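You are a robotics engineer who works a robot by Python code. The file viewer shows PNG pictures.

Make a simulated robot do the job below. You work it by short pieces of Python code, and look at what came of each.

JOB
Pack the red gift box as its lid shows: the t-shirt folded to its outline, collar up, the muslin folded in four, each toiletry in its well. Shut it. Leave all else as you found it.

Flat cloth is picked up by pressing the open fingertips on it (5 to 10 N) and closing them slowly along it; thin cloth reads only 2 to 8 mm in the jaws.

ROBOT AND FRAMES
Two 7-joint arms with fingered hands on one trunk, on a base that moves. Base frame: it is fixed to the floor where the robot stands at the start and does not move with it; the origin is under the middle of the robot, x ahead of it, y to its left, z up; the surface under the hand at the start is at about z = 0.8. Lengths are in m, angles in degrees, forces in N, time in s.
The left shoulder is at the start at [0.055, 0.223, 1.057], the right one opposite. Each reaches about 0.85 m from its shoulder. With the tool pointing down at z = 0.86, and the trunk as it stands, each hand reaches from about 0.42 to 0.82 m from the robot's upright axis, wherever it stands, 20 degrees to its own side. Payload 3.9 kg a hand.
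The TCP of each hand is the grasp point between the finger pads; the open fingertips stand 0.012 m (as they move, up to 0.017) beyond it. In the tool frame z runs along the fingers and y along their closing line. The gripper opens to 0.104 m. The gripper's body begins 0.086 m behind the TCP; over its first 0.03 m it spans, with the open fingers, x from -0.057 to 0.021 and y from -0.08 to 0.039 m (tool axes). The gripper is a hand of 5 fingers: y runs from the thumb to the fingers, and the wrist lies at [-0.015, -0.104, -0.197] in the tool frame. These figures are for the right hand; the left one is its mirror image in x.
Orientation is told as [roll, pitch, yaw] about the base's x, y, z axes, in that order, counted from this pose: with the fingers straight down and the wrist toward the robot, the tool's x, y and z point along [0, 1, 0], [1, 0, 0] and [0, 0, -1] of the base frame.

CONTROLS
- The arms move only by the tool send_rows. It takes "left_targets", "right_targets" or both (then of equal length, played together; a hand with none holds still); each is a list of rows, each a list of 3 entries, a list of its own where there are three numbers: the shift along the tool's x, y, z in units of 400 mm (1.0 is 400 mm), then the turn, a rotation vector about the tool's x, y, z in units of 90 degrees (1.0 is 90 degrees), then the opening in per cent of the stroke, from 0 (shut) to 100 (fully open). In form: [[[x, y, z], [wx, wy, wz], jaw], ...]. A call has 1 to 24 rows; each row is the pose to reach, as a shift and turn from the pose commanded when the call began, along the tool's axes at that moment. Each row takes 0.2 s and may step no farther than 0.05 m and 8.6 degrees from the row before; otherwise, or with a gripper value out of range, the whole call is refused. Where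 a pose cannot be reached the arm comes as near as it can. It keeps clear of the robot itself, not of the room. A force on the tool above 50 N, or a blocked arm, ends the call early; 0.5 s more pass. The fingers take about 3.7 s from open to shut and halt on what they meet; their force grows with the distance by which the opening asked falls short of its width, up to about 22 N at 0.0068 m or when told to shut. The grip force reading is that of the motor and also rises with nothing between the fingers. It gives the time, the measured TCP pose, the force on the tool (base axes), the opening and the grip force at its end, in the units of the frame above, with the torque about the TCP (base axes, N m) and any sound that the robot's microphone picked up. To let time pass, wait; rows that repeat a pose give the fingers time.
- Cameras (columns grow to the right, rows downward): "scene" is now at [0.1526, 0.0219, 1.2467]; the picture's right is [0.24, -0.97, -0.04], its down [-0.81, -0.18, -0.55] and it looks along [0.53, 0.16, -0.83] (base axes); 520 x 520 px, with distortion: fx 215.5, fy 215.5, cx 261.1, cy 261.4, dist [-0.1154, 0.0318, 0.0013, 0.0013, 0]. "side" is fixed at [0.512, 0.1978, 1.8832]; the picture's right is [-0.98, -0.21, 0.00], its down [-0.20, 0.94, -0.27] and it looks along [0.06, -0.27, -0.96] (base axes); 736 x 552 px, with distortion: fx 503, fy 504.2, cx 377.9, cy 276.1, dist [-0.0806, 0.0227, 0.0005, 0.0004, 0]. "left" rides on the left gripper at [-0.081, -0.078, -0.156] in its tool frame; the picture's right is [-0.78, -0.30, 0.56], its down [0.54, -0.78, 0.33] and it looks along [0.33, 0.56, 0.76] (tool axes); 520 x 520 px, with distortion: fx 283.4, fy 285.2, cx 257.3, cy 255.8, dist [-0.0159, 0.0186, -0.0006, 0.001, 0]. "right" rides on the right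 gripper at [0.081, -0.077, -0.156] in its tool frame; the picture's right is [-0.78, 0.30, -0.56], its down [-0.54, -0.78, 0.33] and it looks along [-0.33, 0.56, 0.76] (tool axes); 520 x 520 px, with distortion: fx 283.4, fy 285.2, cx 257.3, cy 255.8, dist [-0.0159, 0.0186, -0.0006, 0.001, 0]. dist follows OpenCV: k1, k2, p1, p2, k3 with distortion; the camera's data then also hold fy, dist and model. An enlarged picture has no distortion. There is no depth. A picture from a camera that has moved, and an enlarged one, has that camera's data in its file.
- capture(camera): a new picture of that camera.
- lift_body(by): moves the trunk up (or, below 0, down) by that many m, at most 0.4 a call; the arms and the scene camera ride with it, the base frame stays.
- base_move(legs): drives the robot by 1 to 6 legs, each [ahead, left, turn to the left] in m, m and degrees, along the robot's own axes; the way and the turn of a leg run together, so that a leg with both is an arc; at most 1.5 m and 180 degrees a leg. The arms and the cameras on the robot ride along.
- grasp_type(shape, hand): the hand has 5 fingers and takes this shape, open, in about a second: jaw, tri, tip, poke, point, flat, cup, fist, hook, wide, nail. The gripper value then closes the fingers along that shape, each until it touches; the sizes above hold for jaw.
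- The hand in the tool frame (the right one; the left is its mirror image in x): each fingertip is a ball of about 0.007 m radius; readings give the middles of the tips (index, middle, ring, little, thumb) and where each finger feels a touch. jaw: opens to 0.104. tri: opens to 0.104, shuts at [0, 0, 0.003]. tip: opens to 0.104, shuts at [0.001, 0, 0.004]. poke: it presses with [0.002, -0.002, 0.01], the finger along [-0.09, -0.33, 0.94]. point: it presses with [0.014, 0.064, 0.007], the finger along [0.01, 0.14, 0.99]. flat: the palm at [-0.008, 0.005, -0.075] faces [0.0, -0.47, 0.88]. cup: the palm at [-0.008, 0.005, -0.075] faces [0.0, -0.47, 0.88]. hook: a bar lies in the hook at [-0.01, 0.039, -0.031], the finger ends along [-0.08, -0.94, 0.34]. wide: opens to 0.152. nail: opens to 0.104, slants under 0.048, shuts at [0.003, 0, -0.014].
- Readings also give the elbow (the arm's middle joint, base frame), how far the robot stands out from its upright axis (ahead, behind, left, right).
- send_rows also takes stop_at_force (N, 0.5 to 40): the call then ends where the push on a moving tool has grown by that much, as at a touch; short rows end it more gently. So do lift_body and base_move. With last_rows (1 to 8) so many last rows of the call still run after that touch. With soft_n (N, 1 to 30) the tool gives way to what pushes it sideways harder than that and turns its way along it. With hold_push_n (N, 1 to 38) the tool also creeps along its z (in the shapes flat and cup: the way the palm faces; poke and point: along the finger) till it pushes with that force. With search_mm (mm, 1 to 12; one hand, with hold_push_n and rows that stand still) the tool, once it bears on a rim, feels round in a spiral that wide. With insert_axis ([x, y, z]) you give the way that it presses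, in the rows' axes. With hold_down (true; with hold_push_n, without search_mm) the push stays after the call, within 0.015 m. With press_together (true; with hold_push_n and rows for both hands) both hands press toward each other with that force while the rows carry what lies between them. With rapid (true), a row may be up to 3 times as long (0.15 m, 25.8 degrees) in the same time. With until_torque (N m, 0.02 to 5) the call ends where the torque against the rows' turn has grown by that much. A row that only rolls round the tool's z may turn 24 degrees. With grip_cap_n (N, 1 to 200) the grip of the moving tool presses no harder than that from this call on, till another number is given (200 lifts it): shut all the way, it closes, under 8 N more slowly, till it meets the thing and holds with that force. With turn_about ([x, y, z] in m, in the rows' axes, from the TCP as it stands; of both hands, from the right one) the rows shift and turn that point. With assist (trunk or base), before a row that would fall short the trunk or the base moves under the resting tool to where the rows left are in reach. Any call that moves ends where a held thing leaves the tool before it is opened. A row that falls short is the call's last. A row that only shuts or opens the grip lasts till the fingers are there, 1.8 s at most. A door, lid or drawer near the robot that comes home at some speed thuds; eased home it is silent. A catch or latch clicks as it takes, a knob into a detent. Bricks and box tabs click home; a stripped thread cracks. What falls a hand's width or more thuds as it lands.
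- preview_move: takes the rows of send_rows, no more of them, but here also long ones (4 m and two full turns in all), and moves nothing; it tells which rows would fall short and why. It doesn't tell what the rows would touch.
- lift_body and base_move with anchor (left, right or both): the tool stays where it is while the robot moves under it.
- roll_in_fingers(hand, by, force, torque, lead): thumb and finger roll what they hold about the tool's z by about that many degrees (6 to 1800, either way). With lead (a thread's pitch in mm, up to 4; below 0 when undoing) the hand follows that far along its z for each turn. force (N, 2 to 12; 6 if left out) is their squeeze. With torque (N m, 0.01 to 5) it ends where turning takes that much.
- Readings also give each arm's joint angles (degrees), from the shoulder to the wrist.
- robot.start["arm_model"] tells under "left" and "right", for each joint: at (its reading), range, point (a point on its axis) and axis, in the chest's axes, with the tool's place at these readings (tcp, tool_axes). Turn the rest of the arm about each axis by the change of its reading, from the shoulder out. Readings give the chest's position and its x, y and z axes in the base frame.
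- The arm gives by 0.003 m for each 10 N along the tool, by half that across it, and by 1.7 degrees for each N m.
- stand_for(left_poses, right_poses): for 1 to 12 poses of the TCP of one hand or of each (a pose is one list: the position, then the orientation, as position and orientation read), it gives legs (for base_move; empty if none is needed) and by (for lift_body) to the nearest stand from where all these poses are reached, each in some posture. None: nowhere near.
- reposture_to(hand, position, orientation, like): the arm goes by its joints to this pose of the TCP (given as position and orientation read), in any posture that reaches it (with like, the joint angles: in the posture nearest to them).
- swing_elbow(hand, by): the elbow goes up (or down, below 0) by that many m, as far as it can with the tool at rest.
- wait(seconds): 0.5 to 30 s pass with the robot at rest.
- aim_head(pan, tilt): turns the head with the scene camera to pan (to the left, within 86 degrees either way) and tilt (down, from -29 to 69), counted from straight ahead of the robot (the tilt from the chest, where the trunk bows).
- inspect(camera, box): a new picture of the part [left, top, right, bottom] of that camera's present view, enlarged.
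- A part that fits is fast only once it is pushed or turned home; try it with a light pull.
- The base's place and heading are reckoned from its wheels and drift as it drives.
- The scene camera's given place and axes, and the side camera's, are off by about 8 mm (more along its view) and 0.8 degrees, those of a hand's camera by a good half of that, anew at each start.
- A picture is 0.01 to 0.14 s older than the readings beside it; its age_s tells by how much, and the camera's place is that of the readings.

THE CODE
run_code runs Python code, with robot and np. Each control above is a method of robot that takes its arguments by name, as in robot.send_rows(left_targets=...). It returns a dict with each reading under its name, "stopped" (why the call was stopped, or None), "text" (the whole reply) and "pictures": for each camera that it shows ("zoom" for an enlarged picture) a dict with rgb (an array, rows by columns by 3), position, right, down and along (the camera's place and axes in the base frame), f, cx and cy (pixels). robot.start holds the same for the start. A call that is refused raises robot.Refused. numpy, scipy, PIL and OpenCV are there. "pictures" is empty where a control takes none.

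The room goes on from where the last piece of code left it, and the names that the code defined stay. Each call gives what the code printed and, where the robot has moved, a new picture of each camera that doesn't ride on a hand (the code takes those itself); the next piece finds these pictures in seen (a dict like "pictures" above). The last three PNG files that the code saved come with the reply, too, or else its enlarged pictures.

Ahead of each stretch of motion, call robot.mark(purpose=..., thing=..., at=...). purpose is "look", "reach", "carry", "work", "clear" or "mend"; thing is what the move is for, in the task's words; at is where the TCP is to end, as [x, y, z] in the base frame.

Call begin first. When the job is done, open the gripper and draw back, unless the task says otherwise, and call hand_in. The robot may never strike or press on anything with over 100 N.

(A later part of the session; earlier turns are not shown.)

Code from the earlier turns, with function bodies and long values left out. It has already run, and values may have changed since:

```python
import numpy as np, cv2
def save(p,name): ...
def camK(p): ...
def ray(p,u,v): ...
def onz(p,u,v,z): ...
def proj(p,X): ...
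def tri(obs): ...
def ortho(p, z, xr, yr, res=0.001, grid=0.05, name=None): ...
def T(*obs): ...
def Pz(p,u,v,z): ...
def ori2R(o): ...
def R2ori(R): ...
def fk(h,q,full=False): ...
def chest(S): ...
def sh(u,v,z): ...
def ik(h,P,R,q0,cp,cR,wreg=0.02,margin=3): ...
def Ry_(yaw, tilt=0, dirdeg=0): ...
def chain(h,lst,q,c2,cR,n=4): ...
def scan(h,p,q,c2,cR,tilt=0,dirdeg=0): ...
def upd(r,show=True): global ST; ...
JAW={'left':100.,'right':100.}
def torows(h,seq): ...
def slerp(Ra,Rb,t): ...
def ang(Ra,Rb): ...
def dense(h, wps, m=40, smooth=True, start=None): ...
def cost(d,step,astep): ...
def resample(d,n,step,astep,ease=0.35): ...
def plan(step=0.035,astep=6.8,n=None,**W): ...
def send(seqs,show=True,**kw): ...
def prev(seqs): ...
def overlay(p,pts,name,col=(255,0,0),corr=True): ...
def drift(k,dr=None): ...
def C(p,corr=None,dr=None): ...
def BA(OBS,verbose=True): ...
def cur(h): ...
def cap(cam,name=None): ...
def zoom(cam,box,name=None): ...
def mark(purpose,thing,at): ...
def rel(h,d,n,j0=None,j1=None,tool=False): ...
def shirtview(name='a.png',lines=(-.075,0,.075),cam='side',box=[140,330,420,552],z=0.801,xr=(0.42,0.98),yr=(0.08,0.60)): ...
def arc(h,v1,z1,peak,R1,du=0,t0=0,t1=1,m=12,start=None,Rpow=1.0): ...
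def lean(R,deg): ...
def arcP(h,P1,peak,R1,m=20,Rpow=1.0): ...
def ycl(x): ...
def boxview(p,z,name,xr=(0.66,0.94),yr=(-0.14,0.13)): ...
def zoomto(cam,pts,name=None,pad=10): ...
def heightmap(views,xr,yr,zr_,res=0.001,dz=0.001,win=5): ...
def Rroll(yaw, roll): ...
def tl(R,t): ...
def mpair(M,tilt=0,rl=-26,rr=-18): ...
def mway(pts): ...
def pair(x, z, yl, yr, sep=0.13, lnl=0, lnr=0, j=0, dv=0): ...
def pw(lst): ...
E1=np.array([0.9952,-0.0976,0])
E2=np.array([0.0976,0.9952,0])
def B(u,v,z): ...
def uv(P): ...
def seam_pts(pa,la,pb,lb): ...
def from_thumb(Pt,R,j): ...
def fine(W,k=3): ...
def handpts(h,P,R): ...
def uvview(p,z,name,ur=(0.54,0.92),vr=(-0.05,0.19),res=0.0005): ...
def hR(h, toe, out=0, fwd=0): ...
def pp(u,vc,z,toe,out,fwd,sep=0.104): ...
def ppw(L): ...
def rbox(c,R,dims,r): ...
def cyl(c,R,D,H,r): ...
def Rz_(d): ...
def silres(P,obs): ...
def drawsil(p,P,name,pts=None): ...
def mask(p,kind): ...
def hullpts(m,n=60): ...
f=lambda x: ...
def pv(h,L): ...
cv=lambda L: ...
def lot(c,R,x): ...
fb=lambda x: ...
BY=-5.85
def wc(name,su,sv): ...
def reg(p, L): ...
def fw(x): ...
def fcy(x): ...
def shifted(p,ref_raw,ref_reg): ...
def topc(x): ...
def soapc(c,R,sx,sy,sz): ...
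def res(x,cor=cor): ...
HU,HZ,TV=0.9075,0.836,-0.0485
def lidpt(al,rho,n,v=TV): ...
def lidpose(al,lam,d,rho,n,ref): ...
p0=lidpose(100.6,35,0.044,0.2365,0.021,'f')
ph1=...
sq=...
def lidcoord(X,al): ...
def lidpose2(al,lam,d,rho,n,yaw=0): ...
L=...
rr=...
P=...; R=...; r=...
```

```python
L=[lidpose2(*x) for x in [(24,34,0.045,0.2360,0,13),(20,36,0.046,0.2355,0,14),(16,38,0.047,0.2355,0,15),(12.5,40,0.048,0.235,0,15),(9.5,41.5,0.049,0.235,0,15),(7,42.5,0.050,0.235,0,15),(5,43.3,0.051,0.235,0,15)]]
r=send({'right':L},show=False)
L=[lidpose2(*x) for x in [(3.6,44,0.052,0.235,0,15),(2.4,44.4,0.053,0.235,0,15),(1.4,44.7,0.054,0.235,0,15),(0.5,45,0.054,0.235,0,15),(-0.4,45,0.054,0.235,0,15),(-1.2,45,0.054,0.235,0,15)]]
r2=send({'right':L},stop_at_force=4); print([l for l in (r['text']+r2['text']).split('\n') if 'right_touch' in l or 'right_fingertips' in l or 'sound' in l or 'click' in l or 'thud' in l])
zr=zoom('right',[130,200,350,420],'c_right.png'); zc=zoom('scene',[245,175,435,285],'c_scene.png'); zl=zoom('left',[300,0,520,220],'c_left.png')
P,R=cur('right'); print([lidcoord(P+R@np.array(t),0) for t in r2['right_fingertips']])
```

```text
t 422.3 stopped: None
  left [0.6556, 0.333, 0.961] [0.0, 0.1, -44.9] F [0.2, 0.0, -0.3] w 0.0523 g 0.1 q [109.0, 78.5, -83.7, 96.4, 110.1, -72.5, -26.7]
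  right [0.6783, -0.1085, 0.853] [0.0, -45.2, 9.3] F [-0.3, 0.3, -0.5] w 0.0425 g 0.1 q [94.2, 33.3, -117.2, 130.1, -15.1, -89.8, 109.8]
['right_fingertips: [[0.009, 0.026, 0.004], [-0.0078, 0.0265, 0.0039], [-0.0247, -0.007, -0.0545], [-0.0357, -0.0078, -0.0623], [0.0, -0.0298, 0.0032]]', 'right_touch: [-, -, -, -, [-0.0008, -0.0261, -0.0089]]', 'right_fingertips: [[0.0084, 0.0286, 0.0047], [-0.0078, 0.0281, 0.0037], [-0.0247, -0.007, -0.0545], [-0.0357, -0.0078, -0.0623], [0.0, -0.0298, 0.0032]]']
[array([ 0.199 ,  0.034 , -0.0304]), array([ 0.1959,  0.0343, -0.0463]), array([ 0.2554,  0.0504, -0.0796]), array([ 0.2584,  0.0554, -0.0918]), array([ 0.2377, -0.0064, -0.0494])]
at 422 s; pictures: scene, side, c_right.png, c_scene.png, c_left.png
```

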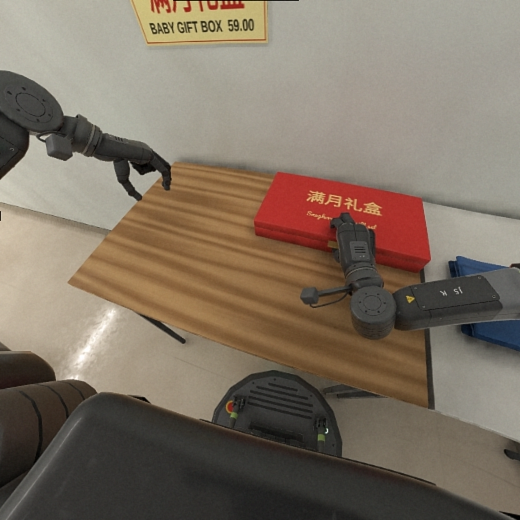

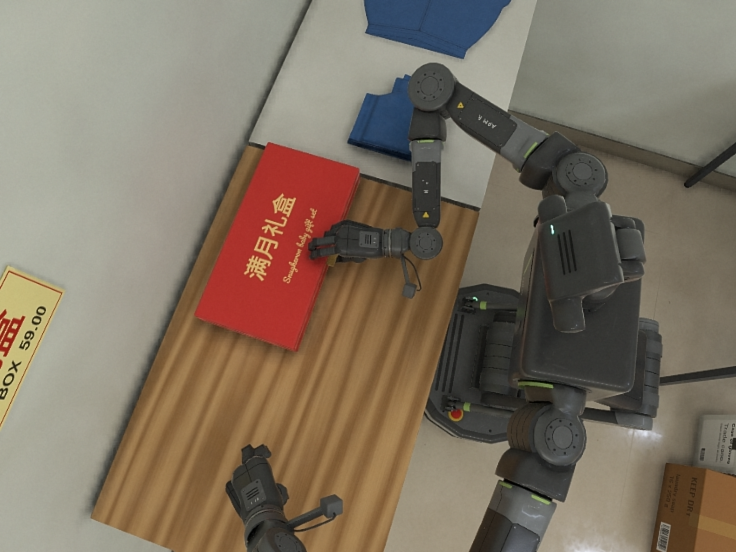

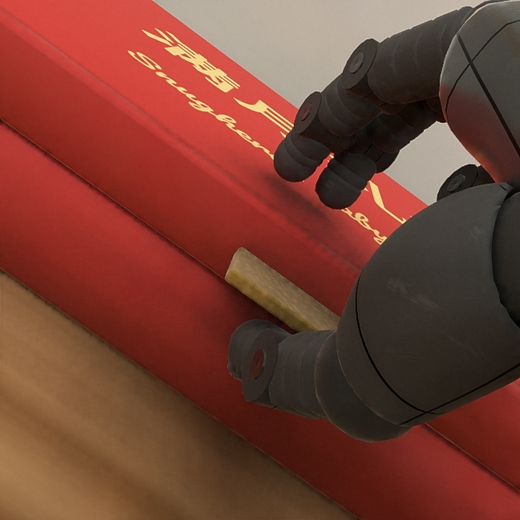

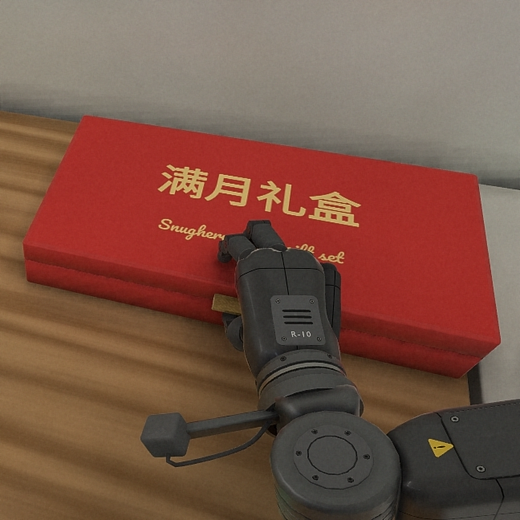

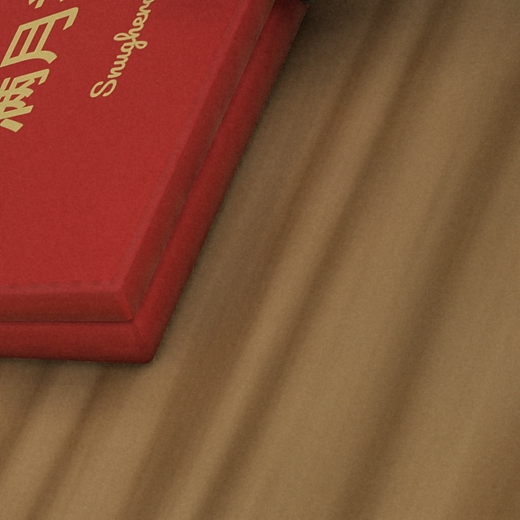

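```python
import inspect as _i
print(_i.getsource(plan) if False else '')
P,R=cur('right'); print(P,R)
print(JAW)
r=robot.capture(camera='side')
from PIL import Image
Image.fromarray(r['pictures']['side']['rgb']).save('s.png')
r=robot.capture(camera='right')
Image.fromarray(r['pictures']['right']['rgb']).save('r.png')
r=robot.capture(camera='scene')
Image.fromarray(r['pictures']['scene']['rgb']).save('c.png')
print(r['text'])
import inspect
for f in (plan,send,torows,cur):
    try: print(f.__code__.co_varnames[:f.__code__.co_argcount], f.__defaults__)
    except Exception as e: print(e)
```

```text
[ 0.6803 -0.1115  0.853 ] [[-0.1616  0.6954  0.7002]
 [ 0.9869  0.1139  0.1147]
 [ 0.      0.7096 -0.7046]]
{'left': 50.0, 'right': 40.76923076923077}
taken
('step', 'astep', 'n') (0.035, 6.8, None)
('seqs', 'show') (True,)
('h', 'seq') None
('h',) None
at 422 s; pictures: s.png, r.png, c.png
```

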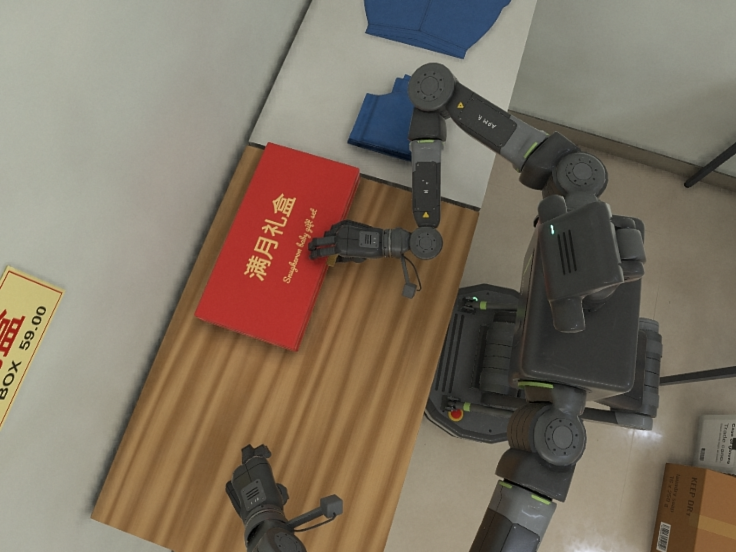

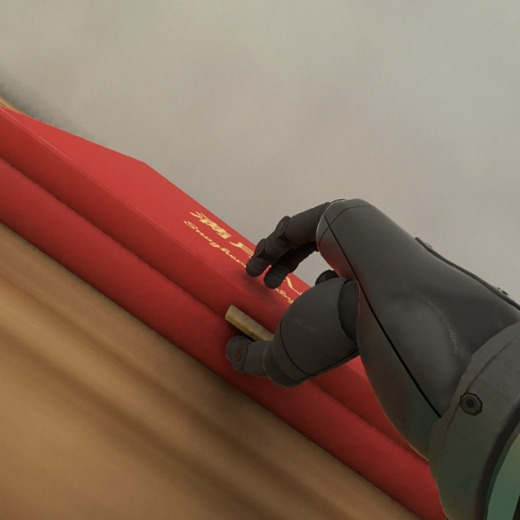

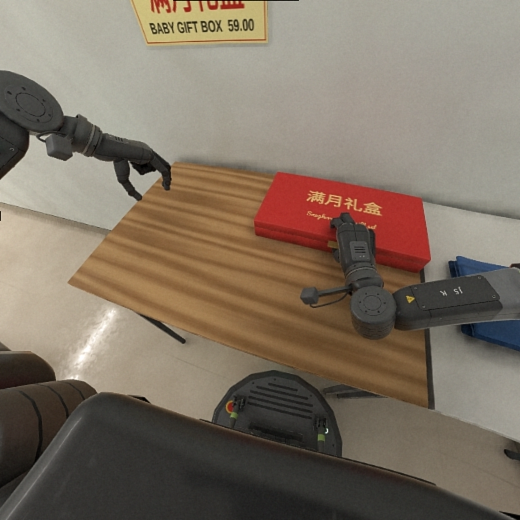

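```python
P,R=cur('right')
mark('work','lid of the red gift box',list(P+np.array([0,0,-0.007])))
rows=[]
for d in (0.003,0.006,0.009,0.011):
    s=R.T@np.array([0,0,-d])/0.4
    rows.append([list(map(float,s)),[0,0,0],float(JAW['right'])])
r=robot.send_rows(right_targets=rows,stop_at_force=6)
print(r['text'])
r2=robot.capture(camera='right')
Image.fromarray(r2['pictures']['right']['rgb']).save('r.png')
```

```text
time: 423.7
left_position: [0.6557, 0.3329, 0.961]
left_orientation: [0.0, 0.1, -44.9]
left_contact_force: [0.4, -0.1, -0.2]
left_wrist_torque: [-0.01, 0.03, -0.03]
left_gripper_width: 0.0523
left_grasp_force: 0.1
left_shape: tri
left_fingertips: [[-0.0089, 0.0329, 0.0044], [0.0093, 0.0326, 0.0045], [0.0245, -0.0073, -0.0552], [0.0351, -0.0081, -0.0612], [0.0, -0.0341, 0.0031]]
left_joint angles: [108.9, 78.4, -83.7, 96.4, 110.0, -72.5, -26.7]
left_elbow: [0.31, 0.489, 1.077]
right_position: [0.6782, -0.1078, 0.8483]
right_orientation: [0.1, -45.8, 9.3]
right_contact_force: [-0.7, 0.8, 2.7]
right_wrist_torque: [-0.02, -0.07, -0.13]
right_gripper_width: 0.0417
right_grasp_force: 0.0
right_shape: tri
right_fingertips: [[0.0098, 0.0289, 0.0035], [-0.0086, 0.0285, 0.0058], [-0.0247, -0.007, -0.0545], [-0.0357, -0.0078, -0.0623], [0.0, -0.0298, 0.0032]]
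right_touch: [[0.0092, 0.0242, 0.0095], [-0.0087, 0.0283, 0.0124], -, -, -]
right_joint angles: [93.0, 33.2, -117.3, 129.5, -16.8, -89.9, 109.9]
right_elbow: [0.508, -0.439, 1.021]
right joints allow a turn about the tool's z of: [40.0, -100.0]
trunk travel left (down, up): [-0.183, 0.208]
robot x, y, heading: [0.1727, -0.0517, 0.2]
stands out: [0.54, 0.42, 0.6, 0.46]
chest position: [0.1881, -0.0498, 1.0651]
chest axes: [[0.9877, 0.0008, -0.1561], [-0.0011, 1.0, -0.0015], [0.1561, 0.0017, 0.9877]]
head pan, tilt: [13.9, 47.3]
stopped in row 4 (right hand): the force on the tool changed by as much as was asked; the commanded pose now lies on the row's line, as far along as the tool got
at 424 s; pictures: scene, side, r.png
```

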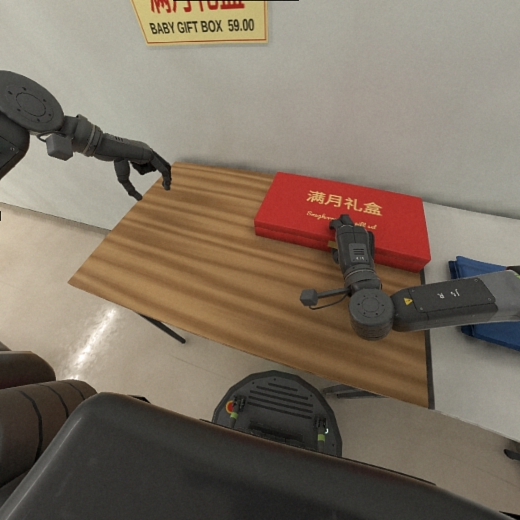

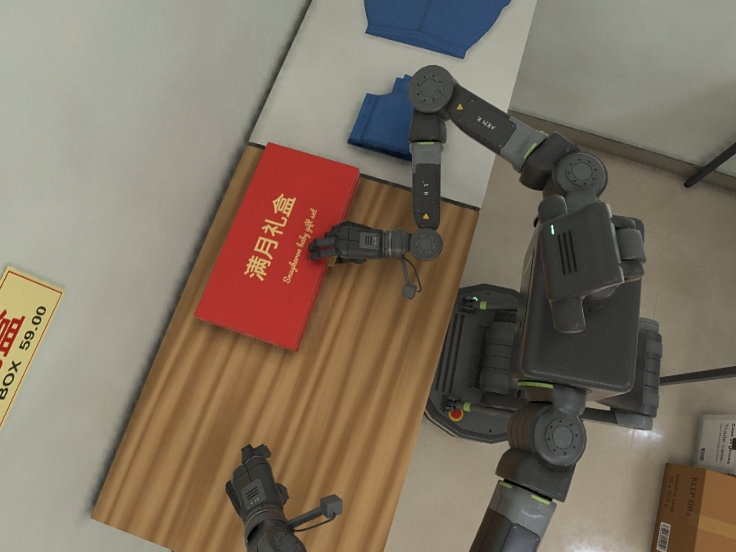

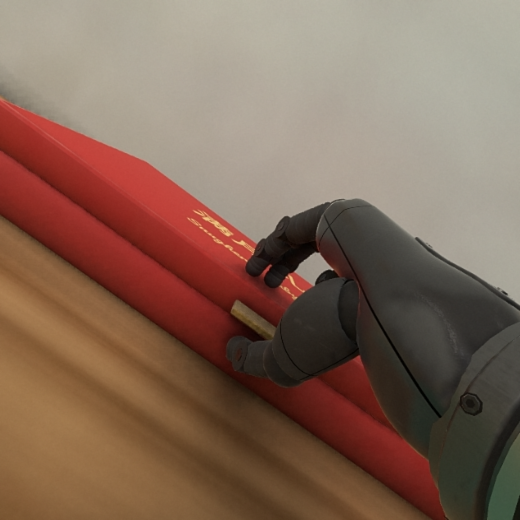

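```python
P,R=cur('right'); print(P,R)
from scipy.spatial.transform import Rotation as Rot
def mkrows(P,R,pts):
    rows=[]
    for p,Rn,j in pts:
        s=R.T@(np.array(p)-P)/0.4
        w=Rot.from_matrix(R.T@Rn).as_rotvec(degrees=True)/90
        rows.append([list(map(float,s)),list(map(float,w)),float(j)])
    return rows
def Rt(deg,yaw=0):
    # turn toward fingers-down about tool x
    return Rot.from_euler('z',yaw,degrees=True).as_matrix()@R@Rot.from_euler('x',deg,degrees=True).as_matrix()
print(Rt(10)[:,2])
pts=[(P+[-0.004,0,0.006],Rt(0),45),
     (P+[-0.016,-0.003,0.008],Rt(3),52),
     (P+[-0.032,-0.010,0.012],Rt(7),59),
     (P+[-0.045,-0.025,0.026],Rt(12),66),
     (P+[-0.053,-0.048,0.048],Rt(17),73),
     (P+[-0.058,-0.075,0.072],Rt(22),80),
     (P+[-0.060,-0.103,0.094],Rt(26),87),
     (P+[-0.061,-0.128,0.110],Rt(29),94),
     (P+[-0.061,-0.142,0.118],Rt(30),100)]
rows=mkrows(P,R,pts)
print(robot.preview_move(right_targets=rows)['text'])
print(E1,E2)
```

```text
[ 0.6803 -0.1115  0.853 ] [[-0.1616  0.6954  0.7002]
 [ 0.9869  0.1139  0.1147]
 [ 0.      0.7096 -0.7046]]
[ 0.5689  0.0932 -0.8171]
right hand would fall short: row 6, 7, 8 (row 6: joint 4 at its end (1 is at the shoulder); short by 0.038 m and 5.0 degrees; another posture of the arm reaches the last pose; with assist the robot looks for a place from which the rows are in reach)
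right fingertips at the last pose, as now bent (base frame): [[0.644, -0.237, 0.969], [0.647, -0.254, 0.968], [0.6, -0.278, 1.016], [0.599, -0.289, 1.023], [0.59, -0.254, 0.954]]
[ 0.9952 -0.0976  0.    ] [0.0976 0.9952 0.    ]
at 424 s; pictures: scene, side
```

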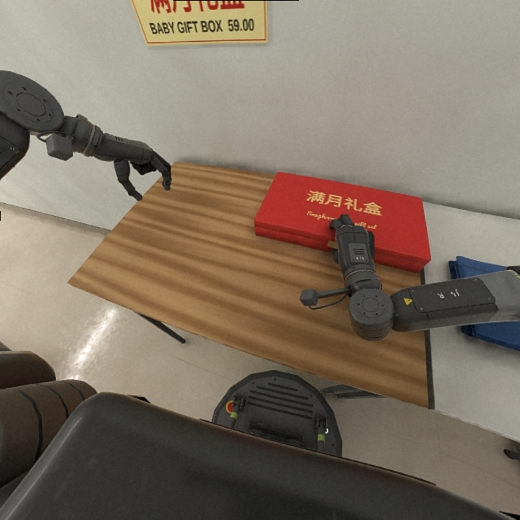

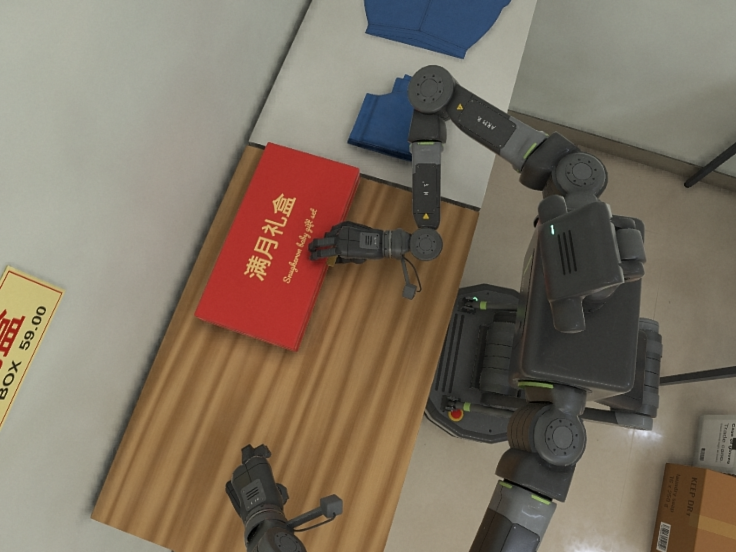

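```python
P=P+np.array([0,0,-0.005])
pts=[(P+[-0.004,0,0.006],Rt(0),45),
     (P+[-0.016,0.002,0.008],Rt(3),52),
     (P+[-0.032,0.008,0.012],Rt(7),59),
     (P+[-0.045,0.020,0.026],Rt(12),66),
     (P+[-0.054,0.038,0.048],Rt(17),73),
     (P+[-0.060,0.058,0.072],Rt(21),80),
     (P+[-0.064,0.078,0.094],Rt(24),87),
     (P+[-0.067,0.094,0.110],Rt(26),94),
     (P+[-0.068,0.102,0.118],Rt(27),100)]
rows=mkrows(P,R,pts)
print(robot.preview_move(right_targets=rows)['text'])
for p,Rn,j in pts:
    hw=0.008+0.052*j/100
    print(np.round(p,3),'thumb',np.round(p+Rn@[0,-hw,0.003],3),'finger',np.round(p+Rn@[0,hw,0.005],3))
```

```text
every row is in reach
right fingertips at the last pose, as now bent (base frame): [[0.638, 0.007, 0.97], [0.641, -0.01, 0.969], [0.591, -0.034, 1.015], [0.59, -0.046, 1.021], [0.584, -0.01, 0.953]]
[ 0.676 -0.112  0.854] thumb [ 0.657 -0.115  0.83 ] finger [ 0.702 -0.107  0.873]
[ 0.664 -0.11   0.856] thumb [ 0.641 -0.113  0.83 ] finger [ 0.693 -0.105  0.876]
[ 0.648 -0.104  0.86 ] thumb [ 0.62  -0.108  0.834] finger [ 0.681 -0.098  0.88 ]
[ 0.635 -0.092  0.874] thumb [ 0.602 -0.097  0.848] finger [ 0.673 -0.085  0.893]
[ 0.626 -0.074  0.896] thumb [ 0.588 -0.08   0.872] finger [ 0.669 -0.067  0.913]
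[ 0.62  -0.054  0.92 ] thumb [ 0.577 -0.061  0.897] finger [ 0.667 -0.046  0.936]
[ 0.616 -0.034  0.942] thumb [ 0.568 -0.041  0.92 ] finger [ 0.667 -0.025  0.957]
[ 0.613 -0.018  0.958] thumb [ 0.561 -0.026  0.936] finger [ 0.668 -0.009  0.972]
[ 0.612 -0.01   0.966] thumb [ 0.557 -0.019  0.944] finger [ 0.67 -0.    0.98]
at 424 s; pictures: scene, side
```

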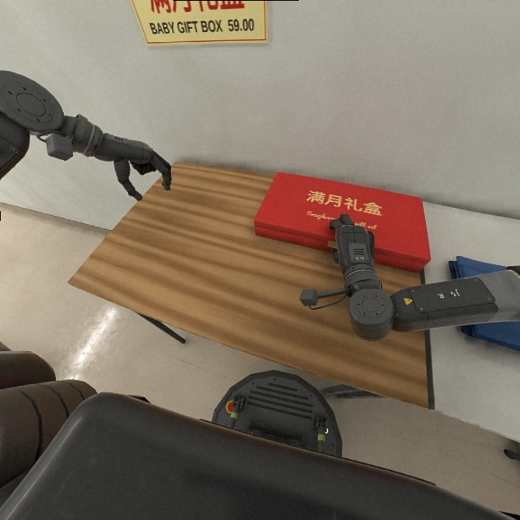

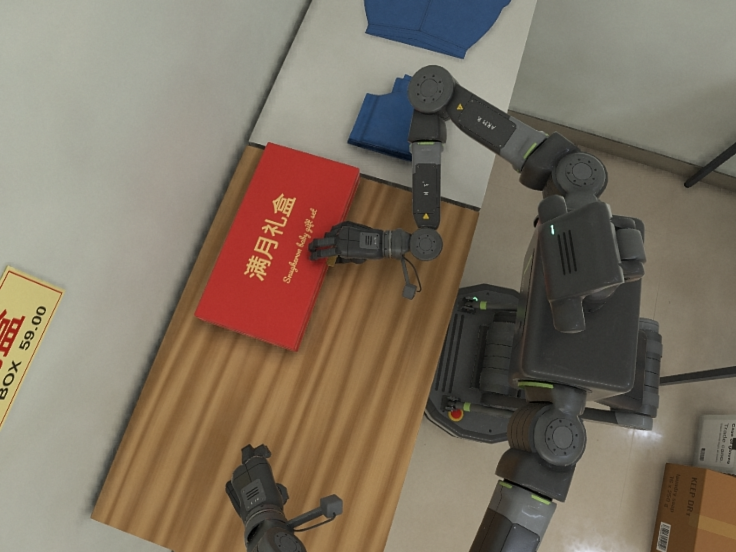

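```python
pts2=[(p,Rn,46+5.3*i) for i,(p,Rn,j) in enumerate(pts)]
rows=mkrows(P,R,pts2)
mark('clear','lid of the red gift box',list(pts2[-1][0]))
r=robot.send_rows(right_targets=rows)
print(r['text'])
r2=robot.capture(camera='right')
Image.fromarray(r2['pictures']['right']['rgb']).save('r.png')
z=robot.inspect(camera='scene',box=[240,130,450,340]); Image.fromarray(z['pictures']['zoom']['rgb']).save('z1.png')
z=robot.inspect(camera='side',box=[170,120,410,370]); Image.fromarray(z['pictures']['zoom']['rgb']).save('z2.png')
```

```text
time: 426.0
left_position: [0.6558, 0.3325, 0.9612]
left_orientation: [0.0, 0.1, -44.9]
left_contact_force: [0.5, 0.1, -0.3]
left_wrist_torque: [-0.04, 0.05, -0.05]
left_gripper_width: 0.0523
left_grasp_force: 0.1
left_shape: tri
left_fingertips: [[-0.0089, 0.0329, 0.0044], [0.0093, 0.0326, 0.0045], [0.0245, -0.0073, -0.0552], [0.0351, -0.0081, -0.0612], [0.0, -0.0341, 0.0031]]
left_joint angles: [109.1, 78.4, -83.6, 96.6, 110.0, -72.6, -26.5]
left_elbow: [0.31, 0.489, 1.076]
right_position: [0.6106, -0.006, 0.9652]
right_orientation: [-0.2, -18.2, 9.3]
right_contact_force: [-0.3, -0.1, -0.5]
right_wrist_torque: [0.03, -0.06, -0.04]
right_gripper_width: 0.0944
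right_grasp_force: 0.1
right_shape: tri
right_fingertips: [[0.008, 0.0533, 0.0038], [-0.0091, 0.0536, 0.004], [-0.0247, -0.007, -0.0545], [-0.0357, -0.0078, -0.0623], [-0.0001, -0.0538, 0.003]]
right_joint angles: [107.9, 14.5, -84.6, 125.4, 46.6, -100.7, 96.1]
right_elbow: [0.545, -0.337, 1.111]
right joints allow a turn about the tool's z of: [80.0, -250.0]
trunk travel left (down, up): [-0.183, 0.208]
robot x, y, heading: [0.1727, -0.0517, 0.2]
stands out: [0.54, 0.42, 0.6, 0.35]
chest position: [0.1888, -0.0494, 1.0647]
chest axes: [[0.9876, 0.0007, -0.1571], [-0.001, 1.0, -0.0019], [0.1571, 0.002, 0.9876]]
head pan, tilt: [13.9, 47.3]
at 426 s; pictures: scene, side, r.png, z1.png, z2.png
```

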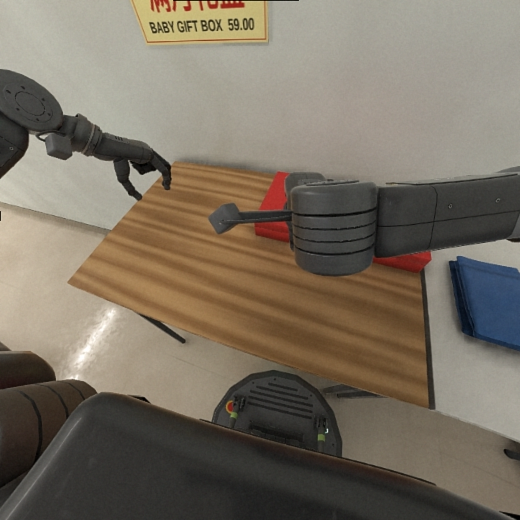

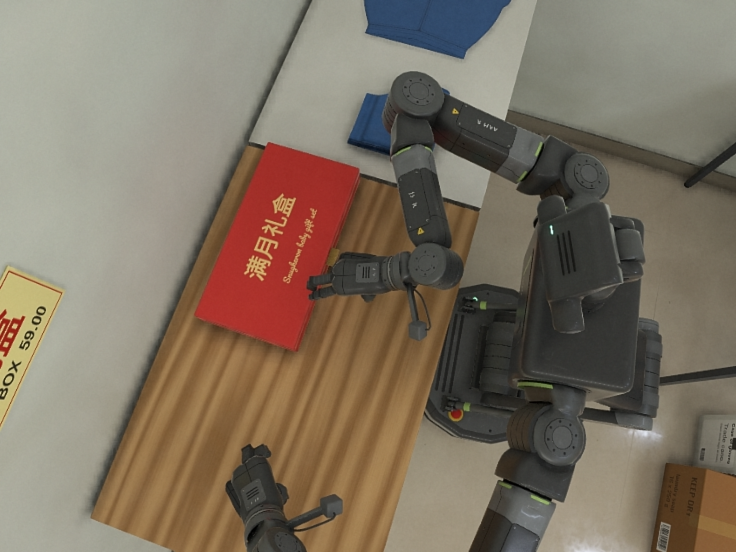

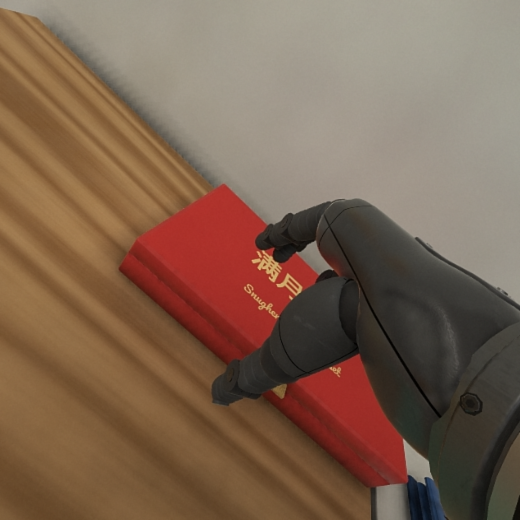

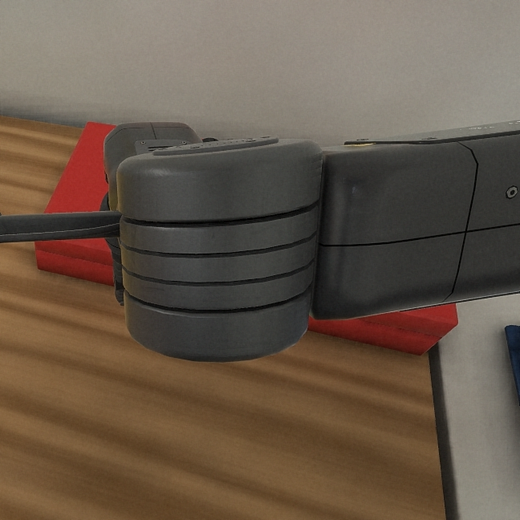

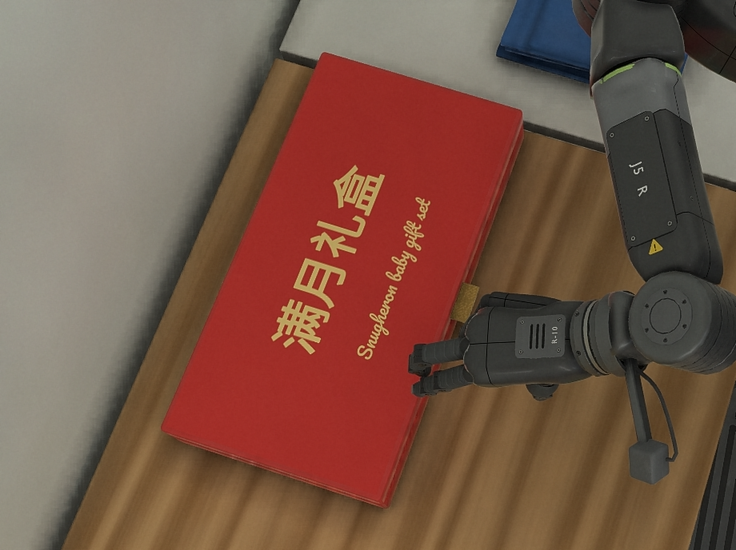

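```python
z=robot.inspect(camera='right',box=[100,170,280,350]); Image.fromarray(z['pictures']['zoom']['rgb']).save('z1.png')
z=robot.inspect(camera='right',box=[270,360,430,520]); Image.fromarray(z['pictures']['zoom']['rgb']).save('z2.png')
r2=robot.capture(camera='left'); Image.fromarray(r2['pictures']['left']['rgb']).save('l.png')
```

```text
at 426 s; pictures: z1.png, z2.png, l.png
```

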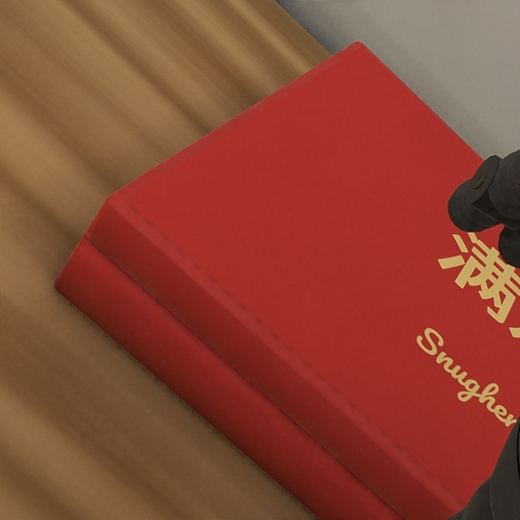

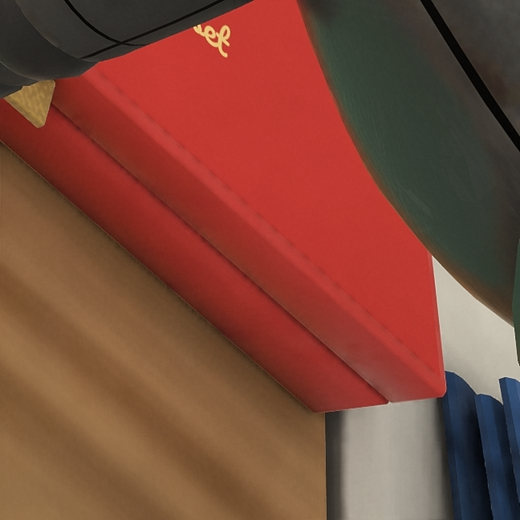

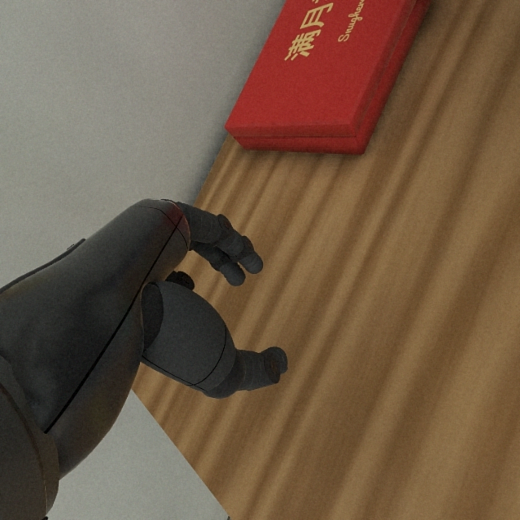

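Request:
hand_in()

```text
Handed in.
```

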